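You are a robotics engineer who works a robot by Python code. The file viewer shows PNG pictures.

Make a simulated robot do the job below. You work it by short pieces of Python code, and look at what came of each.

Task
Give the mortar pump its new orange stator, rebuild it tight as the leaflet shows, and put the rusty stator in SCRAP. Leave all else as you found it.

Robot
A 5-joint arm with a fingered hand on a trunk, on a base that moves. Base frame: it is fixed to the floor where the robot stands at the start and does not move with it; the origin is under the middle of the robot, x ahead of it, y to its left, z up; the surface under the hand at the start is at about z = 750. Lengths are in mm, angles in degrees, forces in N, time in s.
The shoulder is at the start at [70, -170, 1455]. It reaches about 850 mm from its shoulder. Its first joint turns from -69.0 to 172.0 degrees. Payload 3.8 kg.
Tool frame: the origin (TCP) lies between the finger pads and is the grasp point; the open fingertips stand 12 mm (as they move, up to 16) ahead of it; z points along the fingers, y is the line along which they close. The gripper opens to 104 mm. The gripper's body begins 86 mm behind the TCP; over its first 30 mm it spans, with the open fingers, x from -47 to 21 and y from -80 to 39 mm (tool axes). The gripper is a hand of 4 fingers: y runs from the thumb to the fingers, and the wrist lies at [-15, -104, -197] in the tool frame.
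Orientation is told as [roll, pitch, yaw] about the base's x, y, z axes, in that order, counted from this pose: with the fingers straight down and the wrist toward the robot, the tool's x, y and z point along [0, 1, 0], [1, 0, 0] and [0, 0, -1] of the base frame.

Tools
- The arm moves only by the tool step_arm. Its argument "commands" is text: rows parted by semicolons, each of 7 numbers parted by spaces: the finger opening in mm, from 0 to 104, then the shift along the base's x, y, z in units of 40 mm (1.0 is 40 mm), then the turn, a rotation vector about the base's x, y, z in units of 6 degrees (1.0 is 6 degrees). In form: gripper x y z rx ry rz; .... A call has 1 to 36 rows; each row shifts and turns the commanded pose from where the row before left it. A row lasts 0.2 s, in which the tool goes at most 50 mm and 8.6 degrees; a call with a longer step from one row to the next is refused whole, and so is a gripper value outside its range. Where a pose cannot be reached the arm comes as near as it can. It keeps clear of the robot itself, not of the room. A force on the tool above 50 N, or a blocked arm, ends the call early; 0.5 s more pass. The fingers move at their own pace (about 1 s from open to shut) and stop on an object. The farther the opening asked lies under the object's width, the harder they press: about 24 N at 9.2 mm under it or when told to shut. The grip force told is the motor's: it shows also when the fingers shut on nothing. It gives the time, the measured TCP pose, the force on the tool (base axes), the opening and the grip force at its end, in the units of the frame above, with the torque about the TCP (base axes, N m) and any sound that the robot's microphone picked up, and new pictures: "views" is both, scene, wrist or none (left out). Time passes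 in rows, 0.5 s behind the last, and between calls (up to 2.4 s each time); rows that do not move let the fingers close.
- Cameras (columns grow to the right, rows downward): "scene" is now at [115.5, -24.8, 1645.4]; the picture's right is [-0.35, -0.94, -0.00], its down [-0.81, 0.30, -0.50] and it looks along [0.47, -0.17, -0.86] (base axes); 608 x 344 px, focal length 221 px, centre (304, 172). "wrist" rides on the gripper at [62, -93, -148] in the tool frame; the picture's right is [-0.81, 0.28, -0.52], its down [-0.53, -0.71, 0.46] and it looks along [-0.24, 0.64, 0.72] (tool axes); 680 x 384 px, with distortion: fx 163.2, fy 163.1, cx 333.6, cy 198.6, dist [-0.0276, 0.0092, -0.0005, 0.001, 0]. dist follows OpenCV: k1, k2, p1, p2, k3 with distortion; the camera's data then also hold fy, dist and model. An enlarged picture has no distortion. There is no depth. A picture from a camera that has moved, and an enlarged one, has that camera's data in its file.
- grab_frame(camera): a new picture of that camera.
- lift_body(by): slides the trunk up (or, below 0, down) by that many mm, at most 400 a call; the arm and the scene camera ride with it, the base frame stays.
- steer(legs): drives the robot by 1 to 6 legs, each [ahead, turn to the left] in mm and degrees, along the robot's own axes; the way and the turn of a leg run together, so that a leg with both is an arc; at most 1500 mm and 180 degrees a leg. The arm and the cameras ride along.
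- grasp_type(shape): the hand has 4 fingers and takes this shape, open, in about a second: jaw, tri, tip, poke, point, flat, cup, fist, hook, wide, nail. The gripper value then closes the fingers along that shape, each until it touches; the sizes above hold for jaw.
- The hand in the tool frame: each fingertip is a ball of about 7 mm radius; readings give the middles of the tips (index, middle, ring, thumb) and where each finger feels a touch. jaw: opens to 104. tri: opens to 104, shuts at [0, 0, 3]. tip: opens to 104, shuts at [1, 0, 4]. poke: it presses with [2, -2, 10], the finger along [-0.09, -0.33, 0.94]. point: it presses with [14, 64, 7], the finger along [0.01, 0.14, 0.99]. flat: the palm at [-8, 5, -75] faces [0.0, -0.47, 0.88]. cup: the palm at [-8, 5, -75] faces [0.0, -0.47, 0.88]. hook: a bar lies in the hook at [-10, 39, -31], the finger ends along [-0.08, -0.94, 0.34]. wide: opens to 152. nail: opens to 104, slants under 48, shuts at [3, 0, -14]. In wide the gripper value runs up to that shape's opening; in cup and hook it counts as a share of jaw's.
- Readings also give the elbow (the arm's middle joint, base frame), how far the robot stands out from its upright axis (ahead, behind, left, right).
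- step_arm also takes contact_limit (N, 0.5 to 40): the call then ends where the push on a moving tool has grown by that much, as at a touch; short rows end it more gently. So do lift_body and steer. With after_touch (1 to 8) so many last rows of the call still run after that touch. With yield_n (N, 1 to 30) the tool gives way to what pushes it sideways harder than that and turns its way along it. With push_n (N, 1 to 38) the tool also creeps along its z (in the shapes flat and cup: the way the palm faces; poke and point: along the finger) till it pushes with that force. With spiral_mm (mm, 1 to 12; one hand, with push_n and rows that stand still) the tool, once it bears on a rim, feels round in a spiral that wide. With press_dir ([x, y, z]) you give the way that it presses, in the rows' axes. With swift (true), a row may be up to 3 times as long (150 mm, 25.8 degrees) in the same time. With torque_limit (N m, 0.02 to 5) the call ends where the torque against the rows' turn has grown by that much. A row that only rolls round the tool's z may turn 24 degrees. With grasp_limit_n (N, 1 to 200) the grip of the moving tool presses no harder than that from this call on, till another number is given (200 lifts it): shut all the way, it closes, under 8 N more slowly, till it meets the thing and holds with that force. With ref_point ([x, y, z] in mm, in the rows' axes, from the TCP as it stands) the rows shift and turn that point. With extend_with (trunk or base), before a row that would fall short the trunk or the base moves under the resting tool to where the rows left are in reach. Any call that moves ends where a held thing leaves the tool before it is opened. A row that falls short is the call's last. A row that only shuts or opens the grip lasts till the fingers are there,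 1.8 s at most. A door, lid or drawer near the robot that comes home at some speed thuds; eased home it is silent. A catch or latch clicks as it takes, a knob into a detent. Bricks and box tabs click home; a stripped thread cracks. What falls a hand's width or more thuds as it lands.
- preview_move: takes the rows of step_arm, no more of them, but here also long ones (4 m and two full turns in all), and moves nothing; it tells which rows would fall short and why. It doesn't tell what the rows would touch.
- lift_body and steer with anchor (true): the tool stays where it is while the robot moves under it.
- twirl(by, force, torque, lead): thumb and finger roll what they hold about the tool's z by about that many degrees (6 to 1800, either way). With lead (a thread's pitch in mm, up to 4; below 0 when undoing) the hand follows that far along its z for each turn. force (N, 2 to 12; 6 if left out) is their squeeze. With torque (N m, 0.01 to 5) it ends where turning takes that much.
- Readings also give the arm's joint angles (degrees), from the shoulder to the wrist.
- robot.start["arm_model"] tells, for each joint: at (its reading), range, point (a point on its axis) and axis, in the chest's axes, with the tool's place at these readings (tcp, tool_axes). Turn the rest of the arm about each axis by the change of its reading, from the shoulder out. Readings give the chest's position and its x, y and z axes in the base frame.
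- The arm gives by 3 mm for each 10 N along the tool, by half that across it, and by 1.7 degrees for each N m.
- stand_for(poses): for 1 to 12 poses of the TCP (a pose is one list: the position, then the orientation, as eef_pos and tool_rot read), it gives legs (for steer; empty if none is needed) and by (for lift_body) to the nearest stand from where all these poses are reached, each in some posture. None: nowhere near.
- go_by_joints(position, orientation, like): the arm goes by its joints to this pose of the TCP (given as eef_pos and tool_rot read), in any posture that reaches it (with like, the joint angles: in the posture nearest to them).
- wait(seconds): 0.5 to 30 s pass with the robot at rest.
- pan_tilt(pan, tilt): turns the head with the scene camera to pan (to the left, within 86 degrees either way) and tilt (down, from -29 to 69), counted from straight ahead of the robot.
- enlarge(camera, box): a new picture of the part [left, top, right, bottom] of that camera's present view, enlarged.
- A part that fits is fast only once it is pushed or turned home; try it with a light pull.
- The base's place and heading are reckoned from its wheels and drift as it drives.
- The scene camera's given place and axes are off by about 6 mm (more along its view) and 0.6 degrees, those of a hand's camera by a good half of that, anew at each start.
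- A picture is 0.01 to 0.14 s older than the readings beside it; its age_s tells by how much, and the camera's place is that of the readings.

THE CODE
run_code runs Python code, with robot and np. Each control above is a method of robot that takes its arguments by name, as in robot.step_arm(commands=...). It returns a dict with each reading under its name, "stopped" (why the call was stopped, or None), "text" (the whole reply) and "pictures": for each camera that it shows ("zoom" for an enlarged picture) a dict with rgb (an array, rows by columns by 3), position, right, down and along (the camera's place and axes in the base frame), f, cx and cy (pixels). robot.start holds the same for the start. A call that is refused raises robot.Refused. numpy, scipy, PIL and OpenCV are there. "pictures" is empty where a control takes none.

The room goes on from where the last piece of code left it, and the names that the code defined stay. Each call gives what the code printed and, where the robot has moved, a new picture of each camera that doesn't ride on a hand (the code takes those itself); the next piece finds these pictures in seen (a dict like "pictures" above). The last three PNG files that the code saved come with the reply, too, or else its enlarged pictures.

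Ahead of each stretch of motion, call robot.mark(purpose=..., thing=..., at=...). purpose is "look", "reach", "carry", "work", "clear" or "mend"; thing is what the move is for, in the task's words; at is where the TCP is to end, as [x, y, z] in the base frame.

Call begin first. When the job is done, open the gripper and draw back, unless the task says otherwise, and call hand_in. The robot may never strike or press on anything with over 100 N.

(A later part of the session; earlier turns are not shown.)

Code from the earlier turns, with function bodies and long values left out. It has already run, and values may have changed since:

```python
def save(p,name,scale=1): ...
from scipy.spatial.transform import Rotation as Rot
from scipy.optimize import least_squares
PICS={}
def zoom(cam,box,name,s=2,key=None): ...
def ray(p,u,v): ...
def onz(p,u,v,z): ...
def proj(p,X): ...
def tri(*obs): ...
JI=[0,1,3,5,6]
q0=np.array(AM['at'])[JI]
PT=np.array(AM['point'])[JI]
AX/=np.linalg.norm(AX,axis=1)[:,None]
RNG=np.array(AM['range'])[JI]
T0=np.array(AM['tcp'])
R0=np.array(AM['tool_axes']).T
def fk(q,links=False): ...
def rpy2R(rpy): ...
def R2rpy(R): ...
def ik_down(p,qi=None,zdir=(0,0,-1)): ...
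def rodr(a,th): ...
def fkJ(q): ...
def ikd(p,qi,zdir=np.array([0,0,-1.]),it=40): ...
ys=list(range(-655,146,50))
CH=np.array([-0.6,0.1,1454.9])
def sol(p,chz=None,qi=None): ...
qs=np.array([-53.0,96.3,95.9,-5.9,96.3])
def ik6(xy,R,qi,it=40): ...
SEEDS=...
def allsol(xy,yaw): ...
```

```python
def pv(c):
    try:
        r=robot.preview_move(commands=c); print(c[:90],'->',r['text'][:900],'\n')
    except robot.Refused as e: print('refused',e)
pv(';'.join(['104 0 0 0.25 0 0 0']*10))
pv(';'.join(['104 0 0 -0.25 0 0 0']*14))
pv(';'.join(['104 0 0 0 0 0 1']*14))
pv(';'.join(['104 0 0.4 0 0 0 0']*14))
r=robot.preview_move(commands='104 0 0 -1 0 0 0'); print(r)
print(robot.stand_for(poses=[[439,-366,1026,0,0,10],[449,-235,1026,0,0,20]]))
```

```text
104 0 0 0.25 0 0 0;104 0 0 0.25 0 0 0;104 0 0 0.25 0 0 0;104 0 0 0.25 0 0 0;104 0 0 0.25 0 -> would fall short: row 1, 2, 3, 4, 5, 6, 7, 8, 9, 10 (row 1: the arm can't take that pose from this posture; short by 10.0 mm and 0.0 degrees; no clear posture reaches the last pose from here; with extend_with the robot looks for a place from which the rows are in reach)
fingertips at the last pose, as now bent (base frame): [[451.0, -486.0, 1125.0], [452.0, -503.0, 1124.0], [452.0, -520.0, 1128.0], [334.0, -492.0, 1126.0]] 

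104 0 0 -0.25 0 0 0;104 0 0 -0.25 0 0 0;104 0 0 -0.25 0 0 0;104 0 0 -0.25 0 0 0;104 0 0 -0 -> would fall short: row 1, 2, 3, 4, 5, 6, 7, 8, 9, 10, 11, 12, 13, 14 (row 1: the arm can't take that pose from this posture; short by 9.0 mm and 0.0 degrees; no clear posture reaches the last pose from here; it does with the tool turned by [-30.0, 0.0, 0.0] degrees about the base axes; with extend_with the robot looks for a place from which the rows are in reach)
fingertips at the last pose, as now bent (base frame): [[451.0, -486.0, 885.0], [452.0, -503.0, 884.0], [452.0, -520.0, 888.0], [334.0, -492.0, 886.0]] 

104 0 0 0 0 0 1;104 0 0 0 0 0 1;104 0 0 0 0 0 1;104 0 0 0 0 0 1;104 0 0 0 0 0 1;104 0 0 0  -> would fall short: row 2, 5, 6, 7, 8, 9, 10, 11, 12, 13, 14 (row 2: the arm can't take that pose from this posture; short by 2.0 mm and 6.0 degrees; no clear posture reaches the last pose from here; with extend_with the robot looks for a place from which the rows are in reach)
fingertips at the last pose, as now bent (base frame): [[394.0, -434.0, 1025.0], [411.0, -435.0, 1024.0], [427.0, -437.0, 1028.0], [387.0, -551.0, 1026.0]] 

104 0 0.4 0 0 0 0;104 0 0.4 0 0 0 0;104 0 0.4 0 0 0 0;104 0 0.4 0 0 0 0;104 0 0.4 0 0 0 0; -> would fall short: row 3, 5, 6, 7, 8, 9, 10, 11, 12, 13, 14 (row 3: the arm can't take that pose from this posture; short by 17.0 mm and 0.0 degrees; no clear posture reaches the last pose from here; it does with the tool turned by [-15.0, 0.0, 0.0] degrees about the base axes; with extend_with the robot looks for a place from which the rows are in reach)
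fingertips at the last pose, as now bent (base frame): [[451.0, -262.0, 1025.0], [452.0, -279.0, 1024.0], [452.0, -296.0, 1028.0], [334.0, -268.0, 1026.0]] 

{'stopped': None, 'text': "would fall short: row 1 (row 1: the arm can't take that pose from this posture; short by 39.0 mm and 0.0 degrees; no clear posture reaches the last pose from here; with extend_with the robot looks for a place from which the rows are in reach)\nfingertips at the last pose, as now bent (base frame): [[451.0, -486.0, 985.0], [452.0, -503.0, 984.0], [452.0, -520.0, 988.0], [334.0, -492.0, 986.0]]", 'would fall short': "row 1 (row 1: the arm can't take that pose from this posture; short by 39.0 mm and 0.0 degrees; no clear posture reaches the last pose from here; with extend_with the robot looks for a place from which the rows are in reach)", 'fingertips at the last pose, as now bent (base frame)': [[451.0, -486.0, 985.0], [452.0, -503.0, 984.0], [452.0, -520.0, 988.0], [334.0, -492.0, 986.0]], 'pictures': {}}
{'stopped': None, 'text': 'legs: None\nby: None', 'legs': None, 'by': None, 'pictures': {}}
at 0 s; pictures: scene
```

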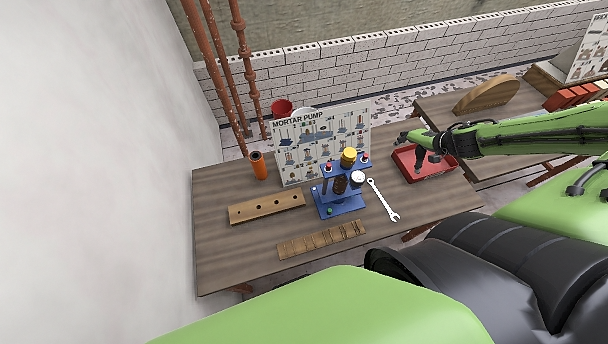

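```python
def Rz(a): return Rot.from_euler('z',a,degrees=True).as_matrix()
for hd in [-8,-10,-12]:
  print('heading',hd)
  for n,p,c in [('hovR',(439,-366,1090),1488),('nutR',(439,-366,1009),1488),('nutL',(449,-235,1009),1488),('st',(444,-301,965),1488),('st_up',(444,-301,1160),1488),('fl',(444,-301,1036),1488),('park',(390,-140,757),1488),('park',(390,-60,757),1488),('board',(497,-50,820),1488),('rack',(283,-257,760),1488),('new',(655,-16,890),1350),('new',(655,-16,890),1300),('new',(655,-16,1000),1400),('scrap',(450,-690,895),1250),('scrap',(450,-690,1000),1350),('wr',(360,-485,752),1140)]:
    q,e,yw,s=sol(Rz(-hd)@np.array(p),c); print('  ',n,p,c,q,e,round(yw+hd,1),s)
```

```text
heading -8
   hovR (439, -366, 1090) 1488 [  5.5  21.  114.9 -89.6  36.4] 0.0 -40.6 115.7
   nutR (439, -366, 1009) 1488 [  0.9  18.8 103.4 -71.8  32.5] 0.0 -35.2 120.2
   nutL (449, -235, 1009) 1488 [ -1.    2.2 108.7 -70.8   3.7] 0.0 -10.9 129.8
   st (444, -301, 965) 1488 [ -1.3  10.2  99.1 -62.   17.1] 0.0 -21.6 131.3
   st_up (444, -301, 1160) 1488 [  11.7   13.2  126.2 -103.2   21.8] 0.0 -28.5 119.0
   fl (444, -301, 1036) 1488 [  0.7  11.6 111.3 -76.7  19.5] 0.0 -23.9 124.9
   park (390, -140, 757) 1488 [ -0.1  -5.9  52.3 -15.6  -9.9] 0.0 -0.1 87.2
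   park (390, -60, 757) 1488 [  0.9 -12.5  48.3 -14.1 -21. ] 0.0 9.2 79.0
   board (497, -50, 820) 1488 [ 13.8 -14.1  46.9 -26.4 -23.1] 0.0 14.3 77.2
   rack (283, -257, 760) 1488 [-15.8   6.   67.6 -15.1   9.7] 0.0 -14.1 109.6
   new (655, -16, 890) 1350 [ 39.1 -18.7  48.8 -54.9 -24.5] 0.0 24.0 76.9
   new (655, -16, 890) 1300 [ 39.1 -19.8  58.5 -65.2 -25.8] 0.0 25.9 94.5
   new (655, -16, 1000) 1400 [ 39.4 -20.   60.  -67.1 -26. ] 0.0 26.3 97.1
   scrap (450, -690, 895) 1250 [ 39.6  41.1  52.9 -78.5  57.3] 0.0 -88.4 78.5
   scrap (450, -690, 1000) 1350 [ 39.9  41.3  53.5 -79.4  57.3] 0.0 -88.6 79.3
   wr (360, -485, 752) 1140 [   4.8   36.4  110.1 -108.4   79.8] 0.01 -88.8 64.2
heading -10
   hovR (439, -366, 1090) 1488 [  6.9  18.3 113.9 -88.4  31.3] 0.0 -38.2 119.7
   nutR (439, -366, 1009) 1488 [  2.4  16.4 102.4 -71.2  28. ] 0.0 -33.7 124.3
   nutL (449, -235, 1009) 1488 [  0.1  -0.1 107.6 -70.6  -0.1] 0.0 -9.9 130.7
   st (444, -301, 965) 1488 [  0.    8.   98.  -61.8  13.3] 0.0 -20.7 133.8
   st_up (444, -301, 1160) 1488 [  12.8   10.3  125.1 -102.3   16.9] 0.0 -26.0 121.3
   fl (444, -301, 1036) 1488 [  2.    9.  110.3 -76.3  15.1] 0.0 -22.5 127.4
   park (390, -140, 757) 1488 [  0.8  -7.1  50.9 -15.3 -11.8] 0.0 -0.4 84.5
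   park (390, -60, 757) 1488 [  1.7 -13.5  46.6 -13.6 -22.8] 0.0 9.0 75.7
   board (497, -50, 820) 1488 [ 15.  -15.4  44.4 -25.6 -25.1] 0.0 14.6 71.9
   rack (283, -257, 760) 1488 [-14.8   4.9  67.1 -15.5   7.9] 0.0 -15.0 109.5
   new (655, -16, 890) 1350 [ 40.6 -20.3  45.  -53.4 -26. ] 0.01 24.8 69.5
   new (655, -16, 890) 1300 [ 40.4 -21.5  55.4 -64.  -27.6] 0.0 27.0 88.3
   new (655, -16, 1000) 1400 [ 40.6 -21.7  57.  -65.9 -27.8] 0.0 27.3 91.1
   scrap (450, -690, 895) 1250 [ 40.6  39.1  53.3 -76.7  52.7] 0.0 -84.2 78.4
   scrap (450, -690, 1000) 1350 [ 40.8  39.3  53.9 -77.5  52.7] 0.0 -84.5 79.2
   wr (360, -485, 752) 1140 [   4.7   35.   111.2 -103.9   72. ] 0.01 -81.2 77.1
heading -12
   hovR (439, -366, 1090) 1488 [  8.2  15.6 112.9 -87.5  26.3] 0.0 -35.9 123.2
   nutR (439, -366, 1009) 1488 [  3.8  14.  101.4 -70.7  23.7] 0.0 -32.2 127.9
   nutL (449, -235, 1009) 1488 [  1.   -2.4 106.4 -70.5  -3.9] 0.0 -8.8 131.2
   st (444, -301, 965) 1488 [  1.3   5.8  96.9 -61.6   9.6] 0.0 -19.8 135.9
   st_up (444, -301, 1160) 1488 [  13.9    7.5  123.9 -101.5   12.2] 0.0 -23.6 123.3
   fl (444, -301, 1036) 1488 [  3.2   6.5 109.2 -75.9  10.9] 0.0 -21.1 129.5
   park (390, -140, 757) 1488 [  1.7  -8.2  49.4 -14.9 -13.7] 0.0 -0.7 81.7
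   park (390, -60, 757) 1488 [  2.5 -14.5  44.9 -13.  -24.5] 0.0 8.7 72.2
   board (497, -50, 820) 1488 [ 16.2 -16.6  41.7 -24.7 -27.1] 0.0 14.9 66.1
   rack (283, -257, 760) 1488 [-13.8   3.7  66.6 -15.9   6.1] 0.01 -15.9 109.2
   new (655, -16, 890) 1350 [ 42.4 -21.9  40.9 -51.6 -27.3] 0.01 25.5 61.3
   new (655, -16, 890) 1300 [ 41.7 -23.   52.  -62.8 -29.2] 1.75 27.8 81.8
   new (655, -16, 1000) 1400 [ 41.8 -23.   53.7 -64.7 -29.4] 4.77 28.0 84.8
   scrap (450, -690, 895) 1250 [ 41.8  37.   53.2 -74.8  48.2] 0.0 -80.5 78.0
   scrap (450, -690, 1000) 1350 [ 42.   37.1  53.8 -75.7  48.2] 0.0 -80.7 78.8
   wr (360, -485, 752) 1140 [   5.3   33.2  111.6 -100.3   65. ] 0.01 -75.2 87.5
at 0 s; pictures: none, as the robot has not moved
```

```python
LOG=[];ST={}
def rec(r,show=True):
    global ST
    ST=r; LOG.append({k:v for k,v in r.items() if k!='pictures'})
    if show:
        ex={k:v for k,v in r.items() if k not in ('text','pictures','stopped','time_s','eef_pos','tool_rot','wrist_force','moment','width','grip_force','shape','fingertips','joint angles','elbow','trunk travel left (down, up)','robot x, y, heading','stands out','chest position','chest axes','head pan, tilt')}
        print('pos',r.get('eef_pos'),'rot',r.get('tool_rot'),'F',r.get('wrist_force'),'M',r.get('moment'),'w',r.get('width'),'g',r.get('grip_force'),'chest',r.get('chest position'),'STOP:' if r.get('stopped') else '',r.get('stopped') or '',ex or '')
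    return r
robot.mark(purpose='reach',thing='right red cap',at=[439,-380,1095])
r=rec(robot.steer(legs=[[0,-10]])); print(r['text'])
r=rec(robot.lift_body(by=30))
r=rec(robot.grasp_type(shape='tip')); print(r['text'])
```

```text
pos [303.1, -553.0, 1028.2] rot [0.0, 0.1, -9.9] F [-0.4, -0.1, -0.1] M [-0.01, -0.04, 0.0] w 103.7 g 0.0 chest [0.1, 0.3, 1455.4]   
time_s: 1.2
eef_pos: [303.1, -553.0, 1028.2]
tool_rot: [0.0, 0.1, -9.9]
wrist_force: [-0.4, -0.1, -0.1]
moment: [-0.01, -0.04, 0.0]
width: 103.7
grip_force: 0.0
shape: jaw
fingertips: [[6.1, 57.5, 3.1], [-11.0, 58.7, 4.1], [-28.6, 59.7, 0.0], [-0.5, -59.3, 1.1]]
joint angles: [-53.0, 96.3, 0.0, 95.8, 0.0, -5.8, 96.3]
elbow: [31.1, -517.4, 1452.6]
trunk travel left (down, up): [-907.0, 33.0]
robot x, y, heading: [0.5, -2.1, -10.1]
stands out: [471.0, 272.0, 309.0, 578.0]
chest position: [0.1, 0.3, 1455.4]
chest axes: [[0.985, -0.1725, -0.001], [0.1725, 0.985, -0.0002], [0.001, 0.0, 1.0]]
head pan, tilt: [-20.4, 59.9]
pos [303.2, -553.3, 1057.4] rot [0.1, 0.1, -9.9] F [0.2, -0.8, 0.4] M [0.01, 0.01, 0.0] w 103.7 g 0.0 chest [1.9, -1.1, 1484.1]   
pos [303.2, -553.4, 1057.9] rot [0.0, 0.1, -9.9] F [0.3, -0.1, 0.4] M [-0.02, 0.02, 0.0] w 103.0 g 0.1 chest [1.5, -0.6, 1484.2]   
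time_s: 3.2
eef_pos: [303.2, -553.4, 1057.9]
tool_rot: [0.0, 0.1, -9.9]
wrist_force: [0.3, -0.1, 0.4]
moment: [-0.02, 0.02, 0.0]
width: 103.0
grip_force: 0.1
shape: tip
fingertips: [[0.2, 58.4, 3.8], [-9.0, -2.4, -46.2], [-25.6, -6.9, -52.6], [-0.5, -59.3, 1.1]]
joint angles: [-53.0, 96.3, 0.0, 95.8, 0.0, -5.8, 96.3]
elbow: [29.0, -521.1, 1483.4]
trunk travel left (down, up): [-937.0, 3.0]
robot x, y, heading: [0.4, -2.1, -10.1]
stands out: [461.0, 272.0, 309.0, 579.0]
chest position: [1.5, -0.6, 1484.2]
chest axes: [[0.9851, -0.1718, 0.0001], [0.1718, 0.9851, 0.0002], [-0.0001, -0.0002, 1.0]]
head pan, tilt: [-20.4, 59.9]
at 3 s; pictures: scene
```

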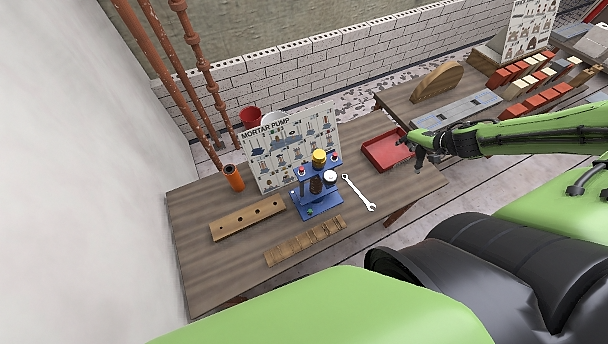

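```python
def zoom(cam,box,name,s=2,key=None):
    r=robot.enlarge(camera=cam,box=[int(round(b)) for b in box])
    z=dict(r['pictures']['zoom']); z['s']=s; z['cam']=cam; z['tcp']=np.array(ST['eef_pos']); z['rot']=np.array(ST['tool_rot'])
    if name: save(z,name,s)
    if key: PICS[key]=z
    return z
def frame(cam,name=None,s=2):
    z=dict(robot.grab_frame(camera=cam)['pictures'][cam]); z['s']=1
    if name: save(z,name,s)
    return z
def look(cam,X,half,name,s=2,key=None):
    """enlarge around world point X; half = half-width in mm"""
    f=frame(cam); c=proj(f,X); d=np.dot(np.array(X)-f['position'],f['along'])
    hw=half*f['f']/d; H,Wd=f['rgb'].shape[:2]; hh=hw*H/Wd
    return zoom(cam,[max(0,c[0]-hw),max(0,c[1]-hh),min(Wd,c[0]+hw),min(H,c[1]+hh)],name,s,key)
look('scene',[420,-330,900],230,'a.png',2.5,'S1')
look('wrist',[430,-320,900],330,'b.png',2.5,'W1')
HD=-9.92; CHW=np.array([1.3,-0.6,1484.2])
def solw(p,chz=None,qi=None):
    c=CHW.copy()
    if chz is not None:c[2]=chz
    pr=Rz(-HD)@(np.array(p,float)-c)
    if qi is None:
        q=ikd(np.array([pr[0],-155,pr[2]]),[0,0,90,-60,0])[0]
        for y in np.linspace(-155,pr[1],12): q,e,yw,s=ikd(np.array([pr[0],y,pr[2]]),q)
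    else: q,e,yw,s=ikd(pr,qi)
    return q,e,yw+HD
qt,e,yw=solw([439,-385,1085]);print(qt,e,yw)
qs=np.array(ST['joint angles'])[JI]
for t in np.linspace(0,1,11):
    p,R,_,_,P=fkJ(qs+(qt-qs)*t); p=Rz(HD)@p+CHW;R=Rz(HD)@R; print(round(t,1),p,R2rpy(R),'thumb',p+R@[0,-60,8],'index',p+R@[0,60,8])
```

```text
[  7.2  20.6 112.4 -88.6  35.4] 0.00026071307839521695 -42.23418555621708
0.0 [ 304.2 -553.6 1058.4] [-0.  -0.  -9.9] thumb [ 245.1 -543.3 1050.4] index [ 363.3 -564.  1050.4]
0.1 [ 311.1 -573.4 1063.9] [ -3.9  -6.1 -15.1] thumb [ 254.2 -558.6 1049.6] index [ 369.4 -589.7 1062.4]
0.2 [ 316.1 -586.2 1066.7] [ -6.6 -11.  -20.5] thumb [ 262.  -567.  1047.5] index [ 372.4 -608.1 1070.3]
0.3 [ 320.8 -590.9 1066.3] [ -8.3 -14.3 -25.9] thumb [ 269.8 -567.4 1043.8] index [ 374.3 -618.3 1073.4]
0.4 [ 327.  -587.  1063.3] [ -9.  -16.1 -31.4] thumb [ 279.  -559.2 1039.1] index [ 377.5 -619.2 1072.4]
0.5 [ 336.3 -574.  1058.9] [ -8.8 -16.3 -36.4] thumb [ 291.  -542.1 1034.5] index [ 383.7 -610.5 1068.1]
0.6 [ 349.8 -551.9 1054.9] [ -7.9 -15.  -40.7] thumb [ 306.6 -516.3 1031.7] index [ 394.6 -591.8 1062.7]
0.7 [ 367.7 -521.  1053.3] [ -6.5 -12.3 -43.7] thumb [ 325.9 -482.3 1032.7] index [ 410.7 -563.3 1058.4]
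0.8 [ 389.5 -482.1 1056.6] [ -4.7  -8.7 -45.1] thumb [ 348.1 -441.4 1039.6] index [ 431.8 -525.4 1057.7]
0.9 [ 414.  -436.3 1066.6] [ -2.6  -4.4 -44.7] thumb [ 371.7 -394.9 1054.1] index [ 456.7 -479.1 1063.3]
1.0 [ 439. -385. 1085.] [  0.    0.  -42.2] thumb [ 394.6 -344.7 1077. ] index [ 483.4 -425.3 1077. ]
at 3 s; pictures: a.png, b.png
```

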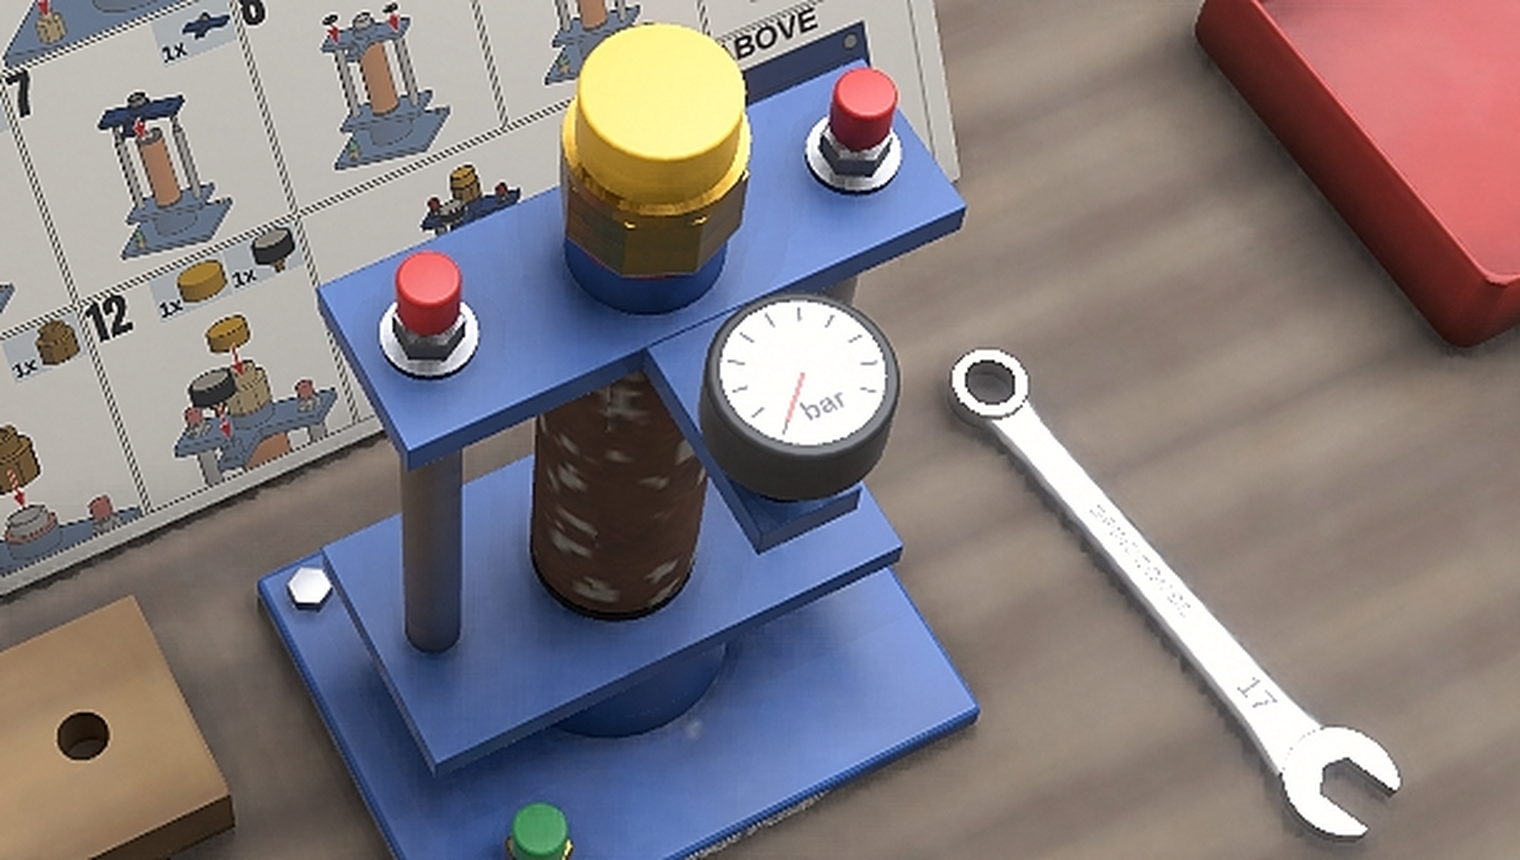

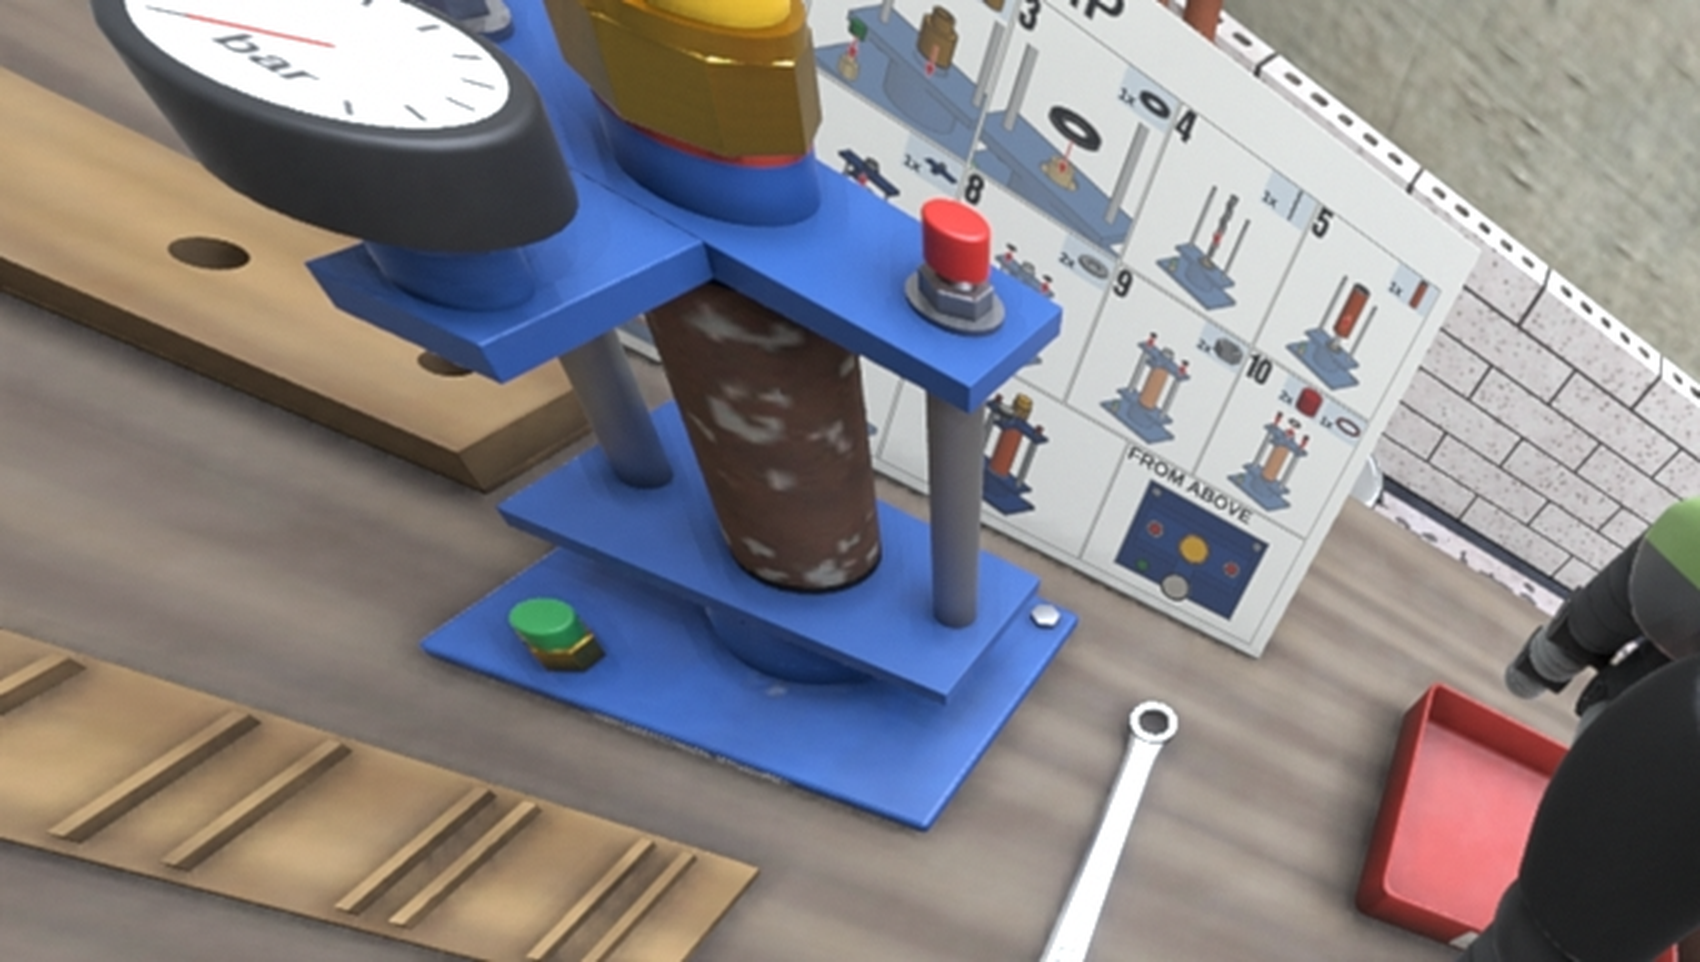

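```python
def like(q): return [float(q[0]),float(q[1]),0,float(q[2]),0,float(q[3]),float(q[4])]
r=rec(robot.go_by_joints(position=[439,-385,1085],orientation=[0,0,float(yw)],like=like(qt))); print(r['text'])
frame('wrist','a.png',2)
look('wrist',[435,-320,1020],150,'b.png',2.5,'W2');
```

```text
pos [439.3, -384.3, 1085.9] rot [0.2, 0.0, -42.3] F [-0.5, 0.0, -0.1] M [0.0, 0.01, -0.01] w 103.9 g 0.0 chest [-0.3, -0.9, 1486.0]   
time_s: 6.5
eef_pos: [439.3, -384.3, 1085.9]
tool_rot: [0.2, 0.0, -42.3]
wrist_force: [-0.5, 0.0, -0.1]
moment: [0.0, 0.01, -0.01]
width: 103.9
grip_force: 0.0
shape: tip
fingertips: [[-0.3, 58.5, 1.8], [-9.9, -3.6, -47.7], [-25.1, -6.7, -55.3], [-0.2, -59.7, 2.4]]
joint angles: [7.4, 20.5, 0.0, 112.2, 0.0, -88.3, 35.4]
elbow: [88.0, -305.0, 1171.7]
trunk travel left (down, up): [-937.0, 3.0]
robot x, y, heading: [0.4, -2.1, -10.1]
stands out: [560.0, 272.0, 309.0, 359.0]
chest position: [-0.3, -0.9, 1486.0]
chest axes: [[0.9851, -0.1718, 0.0], [0.1718, 0.9851, 0.0002], [-0.0001, -0.0002, 1.0]]
head pan, tilt: [-20.4, 59.9]
at 6 s; pictures: scene, a.png, b.png
```

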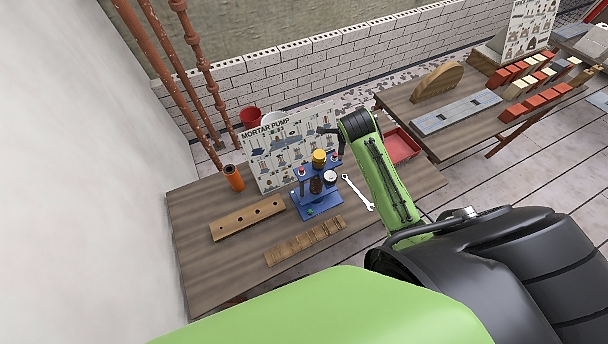

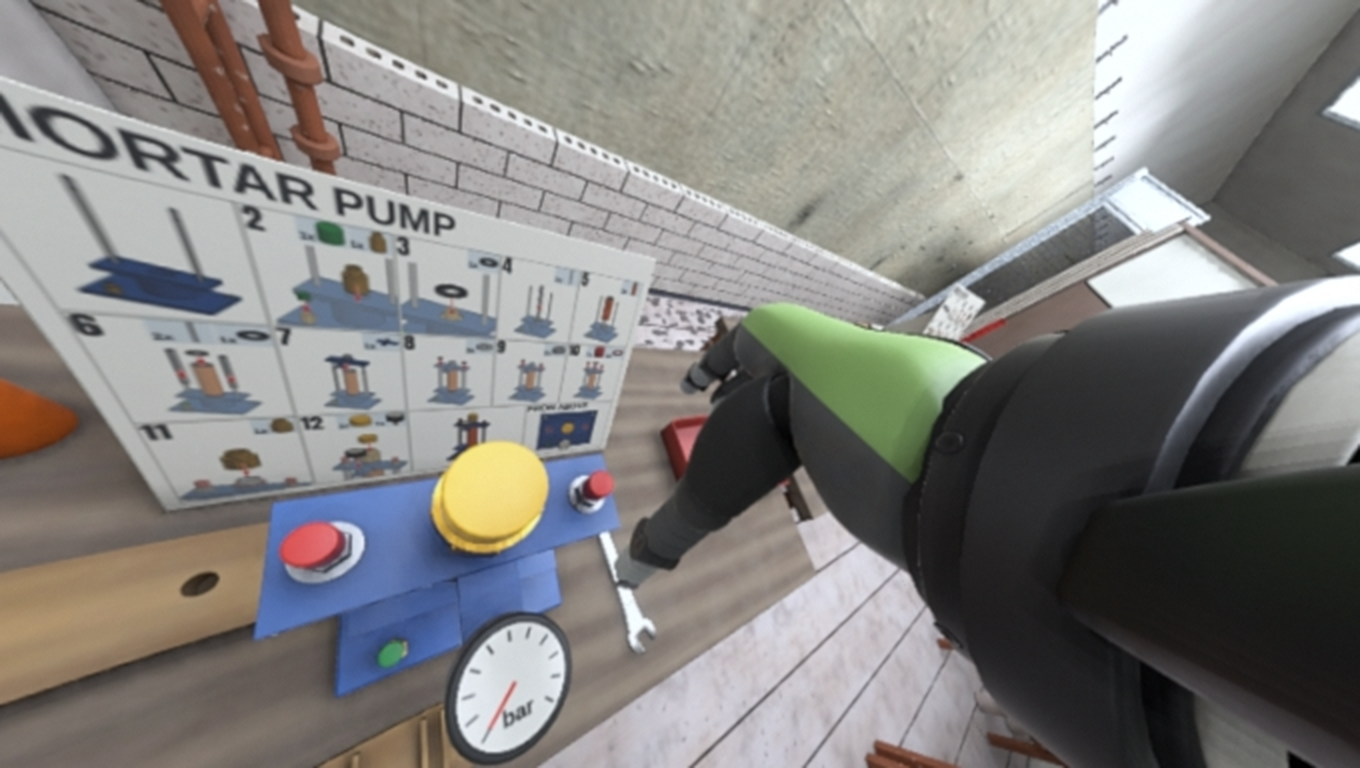

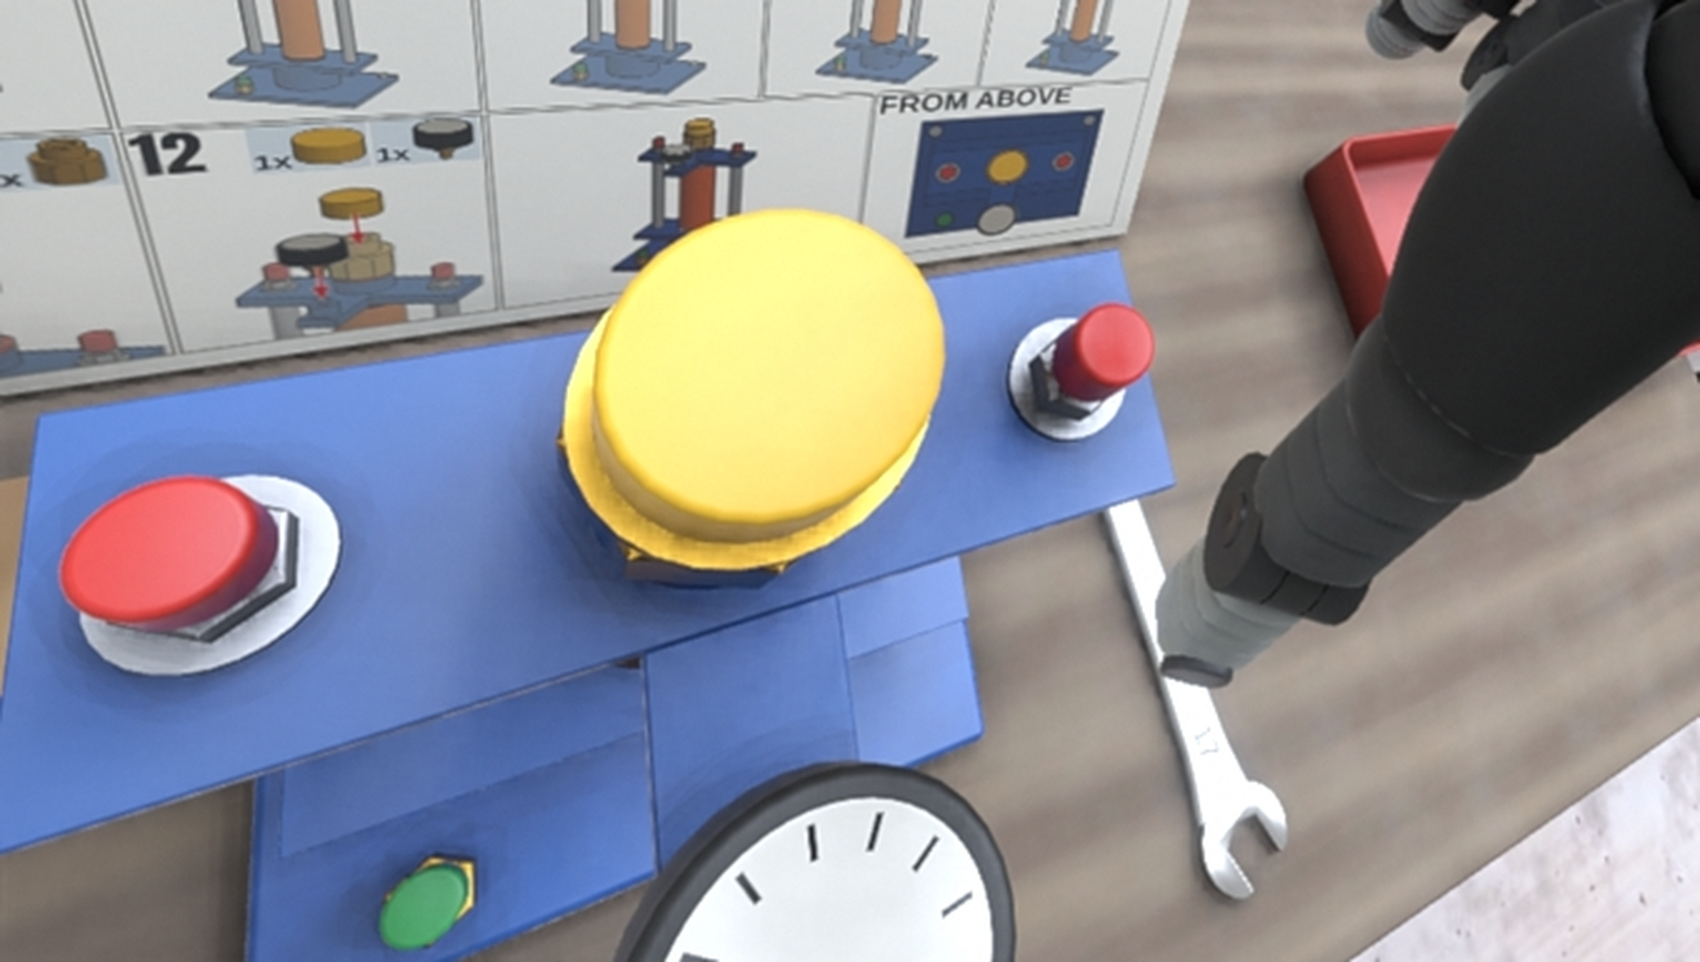

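```python
for k in ['S0','W0','SA','SB','SC','Sring','Sopen','Wwr']:
    PICS[k]['cam']='scene' if k[0]=='S' else 'wrist'; PICS[k]['epoch']=0
OBS={
'S0':dict(nearL=(508,386),nearR=(988,259),farL=(454,245),farR=(917,129),tabR=(868,471),tabL=(785,497),inL=(710,334),capL=(546,248),capR=(921,153),yellow=(761,126),gauge=(843,368),bNL=(470,806),bNR=(921,675),mNL=(482,643),mNR=(880,533),mFL=(414,463),green=(555,709),ring=(967,414),boltL=(397,491)),
'W0':dict(capL=(588,87),capR=(1062,438),gauge=(438,284),nearL=(423,177),nearR=(1047,596),farL=(663,151),farR=(1145,505),tabR=(566,573),bNL=(537,722),bNR=(936,926),mNL=(623,616),mNR=(975,813),green=(640,712),ring=(1157,831),inR=(820,444),boltR=(1077,721)),
'S1':dict(nearL=(411,455),nearR=(966,207),farL=(319,288),inL=(648,346),tabL=(763,539),tabR=(859,491),mNL=(438,760),mNR=(901,548),mFL=(323,548),bNR=(979,711),capL=(429,277),capR=(865,94),yellow=(662,92),gauge=(803,373),ring=(990,383),green=(540,828),boltL=(309,586)),
'W1':dict(nearR=(968,389),farR=(1060,309),inR=(706,244),tabR=(485,346),tabL=(307,264),mNL=(499,506),mNR=(945,695),bNL=(421,645),bNR=(926,823),capR=(954,220),gauge=(333,45),ring=(1154,721),green=(543,616),boltR=(1045,615)),
'W2':dict(farL=(40,414),farR=(1116,251),nearR=(1175,485),inL=(643,654),inR=(836,594),mNL=(281,856),mNR=(968,617),bNR=(983,737),capL=(165,549),capR=(1116,346),green=(424,905)),
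}
CAL={'wrist':np.zeros(6),'scene':np.zeros(6)}
def corr(p,cal=None,extra=None,ep=None):
    c=(cal or CAL)[p['cam']].copy()
    if extra is not None:c=c+extra
    Rm=np.array([p['right'],p['down'],p['along']],float).T
    u,_,vt=np.linalg.svd(Rm);Rm=u@vt
    pos=np.array(p['position'])+Rm@c[:3]; Rm=Rm@Rot.from_rotvec(np.radians(c[3:])).as_matrix()
    if p.get('epoch',1)==0 and ep is not None:
        Z=Rz(ep[2]);pos=Z@pos+[ep[0],ep[1],0];Rm=Z@Rm
    q=dict(p);q.update(position=pos,right=Rm[:,0],down=Rm[:,1],along=Rm[:,2]);return q
def BA(extra_res=None):
    global CAL,EP,XP
    names=sorted({n for o in OBS.values() for n in o if sum(n in oo for oo in OBS.values())>1}); keys=list(OBS)
    X0=np.array([tri(*[(PICS[k],*OBS[k][n]) for k in keys if n in OBS[k]])[0] for n in names])
    def unpack(x): return {'wrist':x[:6],'scene':x[6:12]},x[12:15],x[15:15+6*len(keys)].reshape(-1,6),x[15+6*len(keys):].reshape(-1,3)
    def f(x):
        cal,ep,ex,X=unpack(x);R=[cal['wrist']/[2,2,3,.3,.3,.3],cal['scene']/[4,4,6,.5,.5,.5],ep/[1.5,1.5,.25],(ex/[.3,.3,.3,.05,.05,.05]).ravel()]
        for i,k in enumerate(keys):
            p=corr(PICS[k],cal,ex[i],ep); ns=[n for n in OBS[k] if n in names]
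            R.append(((proj(p,X[[names.index(n) for n in ns]])-np.array([OBS[k][n] for n in ns]))/2.0).ravel())
        P=dict(zip(names,X))
        R.append(np.array([P[n][2]-P['nearL'][2] for n in ['nearR','farL','farR','inL','inR','tabL','tabR']])/0.15)
        R.append(np.array([P['mNL'][2]-P['mNR'][2],P['bNL'][2]-P['bNR'][2],P['capL'][2]-P['capR'][2]])/0.2)
        if extra_res: R.append(extra_res(cal,P))
        return np.concatenate(R)
    s=least_squares(f,np.r_[np.zeros(15+6*len(keys)),X0.ravel()],loss='soft_l1')
    CAL,EP,ex,X=unpack(s.x); XP=dict(zip(names,X))
    cov=np.linalg.inv(s.jac.T@s.jac);sd=np.sqrt(np.diag(cov))
    print('rms',np.sqrt(np.mean(s.fun**2)).round(2),{k:v.round(2).tolist() for k,v in CAL.items()},EP.round(2).tolist(),'sd',sd[:6].round(2).tolist())
    return names,sd[15+6*len(keys):].reshape(-1,3)
names,sd=BA()
for n,s in zip(names,sd): print(n,XP[n],s)
```

```text
rms 0.57 {'wrist': [-0.59, -0.04, -4.38, -0.38, 0.1, 0.19], 'scene': [3.1, 1.54, 4.4, 0.4, -0.14, -0.39]} [0.12, 0.84, 0.08] sd [1.8, 1.64, 3.69, 0.17, 0.16, 0.17]
bNL [ 365.8 -194.   761.3] [2.4 2.9 3.6]
bNR [ 354.3 -392.5  761.3] [2.1 2.1 3.6]
boltL [ 502.2 -214.3  775.6] [18.1  8.4 40.8]
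boltR [ 495.3 -386.4  767.3] [ 7.   2.8 12.5]
capL [ 448.8 -234.1 1037.2] [1.9 2.4 3.1]
capR [ 441.  -364.  1037.1] [1.6 1.9 3.1]
farL [ 478.2 -215.4 1005.7] [1.9 2.5 3.1]
farR [ 467.7 -385.1 1005.6] [1.6 1.8 3.1]
gauge [ 369.7 -294.7 1055.7] [2.  2.2 3.1]
green [ 381.6 -234.2  795.2] [2.2 2.6 3.5]
inL [ 417.7 -282.5 1005.6] [1.9 2.2 3.1]
inR [ 416.  -312.3 1005.6] [1.8 2.1 3.1]
mFL [ 501.8 -220.7  798.9] [18.5  8.9 40.7]
mNL [ 407.7 -211.2  823.2] [2.2 2.7 3.4]
mNR [ 397.5 -380.4  823.2] [1.9 2.  3.4]
nearL [ 422.  -212.3 1005.6] [2.  2.6 3.1]
nearR [ 412.2 -382.5 1005.6] [1.7 1.9 3.1]
ring [ 456.6 -469.1  763.2] [2.1 1.8 4.7]
tabL [ 355.6 -279.  1005.6] [2.1 2.3 3.1]
tabR [ 354.8 -308.7 1005.6] [2.  2.2 3.1]
yellow [ 443.2 -297.8 1082.1] [ 9.2  7.4 16.1]
at 6 s; pictures: none, as the robot has not moved
```

```python
CHW=np.array([0.6,-0.5,1484.8]); HD=-9.9
CMD={'p':np.array([439,-385,1085.]),'R':rpy2R([0,0,yw]),'g':104.}
def curq(): return np.array(ST['joint angles'])[JI]
def smooth_path(pts,rad=25):
    pts=[np.array(p,float) for p in pts]; out=[pts[0]]
    for i in range(1,len(pts)-1):
        a,b,c=pts[i-1],pts[i],pts[i+1]; la=np.linalg.norm(b-a);lc=np.linalg.norm(c-b)
        if la<1e-6 or lc<1e-6: continue
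        r=min(rad,la/2,lc/2); p0=b+(a-b)/la*r;p2=b+(c-b)/lc*r
        for t in np.linspace(0,1,9): out.append((1-t)**2*p0+2*t*(1-t)*b+t*t*p2)
    out.append(pts[-1]);return np.array(out)
def sample(P,v,acc=None):
    s=np.r_[0,np.cumsum(np.linalg.norm(np.diff(P,axis=0),axis=1))];L=s[-1]
    if L<1e-6: return P[-1:]
    acc=acc or max(v/3,2)
    n=1
    while True:
        w=np.minimum(v,acc*np.minimum(np.arange(1,n+1),np.arange(n,0,-1)))
        if w.sum()>=L-1e-6:break
        n+=1
    ss=np.cumsum(w)/w.sum()*L
    return np.stack([np.interp(ss,s,P[:,i]) for i in range(3)],1)
def plan(wps,g=None,v=36,rad=25,hold=0,gspan=(0,1),zdir=None,acc=None):
    P=sample(smooth_path([CMD['p']]+list(wps),rad),v,acc)
    q=curq();p0=CMD['p'].copy();Rp=CMD['R'].copy();rows=[];poses=[];g0=CMD['g'];g=g0 if g is None else g
    z0=Rp[:,2].copy(); z1=z0 if zdir is None else np.array(zdir,float)/np.linalg.norm(zdir)
    for i,p in enumerate(P):
        t=(i+1)/len(P); zd=z0+(z1-z0)*t; zd/=np.linalg.norm(zd)
        q,e,_,_=ikd(Rz(-HD)@(p-CHW),q,Rz(-HD)@zd)
        if e>0.5: raise Exception('unreachable %s e=%.1f q=%s'%(p,e,q))
        R=Rz(HD)@fkJ(q)[1]; 
        rv=np.degrees(Rot.from_matrix(R@Rp.T).as_rotvec())
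        gi=g if gspan is None else g0+(g-g0)*np.clip((t-gspan[0])/(gspan[1]-gspan[0]),0,1)
        rows.append([gi,*((p-p0)/40),*(rv/6)]);Rp=Rot.from_rotvec(np.radians(rv)).as_matrix()@Rp;p0=p;poses.append((p,Rp,gi))
    for _ in range(hold): rows.append([g,0,0,0,0,0,0]);poses.append((p0,Rp,g))
    return rows,poses
def fmt(rows): return ';'.join('%.2f '%r[0]+' '.join('%.5f'%x for x in r[1:]) for r in rows)
def resync():
    CMD['p']=np.array(ST['eef_pos'],float);CMD['R']=rpy2R(ST['tool_rot'])
def mv(wps,g=None,v=36,rad=25,hold=0,gspan=(0,1),zdir=(0,0,-1),check=True,acc=None,**kw):
    rows,poses=plan(wps,g,v,rad,hold,gspan,zdir,acc)
    assert len(rows)<=36,len(rows)
    if check:
        t=robot.preview_move(commands=fmt(rows))['text']
        if 'would fall short: row' in t: raise Exception(t)
    r=rec(robot.step_arm(commands=fmt(rows),**kw))
    CMD['g']=poses[-1][2]
    if r['stopped']: resync()
    else:
        CMD['p'],CMD['R']=poses[-1][0].copy(),poses[-1][1]
        print('   rows',len(rows),'err',np.array(r['eef_pos'])-CMD['p'],np.array(r['tool_rot'])-R2rpy(CMD['R']))
    return r
def grip(g,n=1,**kw):
    r=rec(robot.step_arm(commands=fmt([[g,0,0,0,0,0,0]]*n),**kw));CMD['g']=g
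    print('   tips',r['fingertips']);return r
robot.mark(purpose='reach',thing='right red cap',at=[441,-364,1030])
r=mv([[441,-364,1058]],g=34,v=12); print(r['text'])
look('wrist',[441,-364,1040],75,'a.png',2.5,'W3')
look('scene',[441,-350,1050],110,'b.png',2.5,'S3');
```

```text
pos [441.3, -364.1, 1057.3] rot [0.1, 0.0, -36.0] F [0.1, 0.3, 0.4] M [0.0, -0.03, 0.0] w 42.0 g 4.4 chest [0.0, -0.9, 1486.0]   {"joints allow a turn about the tool's z of": [0.0, 0.0]}
   rows 5 err [ 0.3 -0.1 -0.7] [0.1 0.  0. ]
time_s: 8.0
eef_pos: [441.3, -364.1, 1057.3]
tool_rot: [0.1, 0.0, -36.0]
wrist_force: [0.1, 0.3, 0.4]
moment: [0.0, -0.03, 0.0]
width: 42.0
grip_force: 4.4
shape: tip
fingertips: [[1.7, 24.4, 3.3], [-9.8, -2.8, -47.5], [-25.1, -6.7, -55.3], [0.5, -29.2, 3.9]]
joint angles: [4.8, 17.5, 0.0, 110.3, 0.0, -82.0, 29.8]
elbow: [77.8, -288.5, 1160.8]
joints allow a turn about the tool's z of: [0.0, 0.0]
trunk travel left (down, up): [-937.0, 3.0]
robot x, y, heading: [0.4, -2.1, -10.1]
stands out: [546.0, 272.0, 309.0, 338.0]
chest position: [0.0, -0.9, 1486.0]
chest axes: [[0.9851, -0.1718, -0.0001], [0.1718, 0.9851, 0.0001], [0.0001, -0.0002, 1.0]]
head pan, tilt: [-20.4, 59.9]
at 8 s; pictures: scene, a.png, b.png
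```

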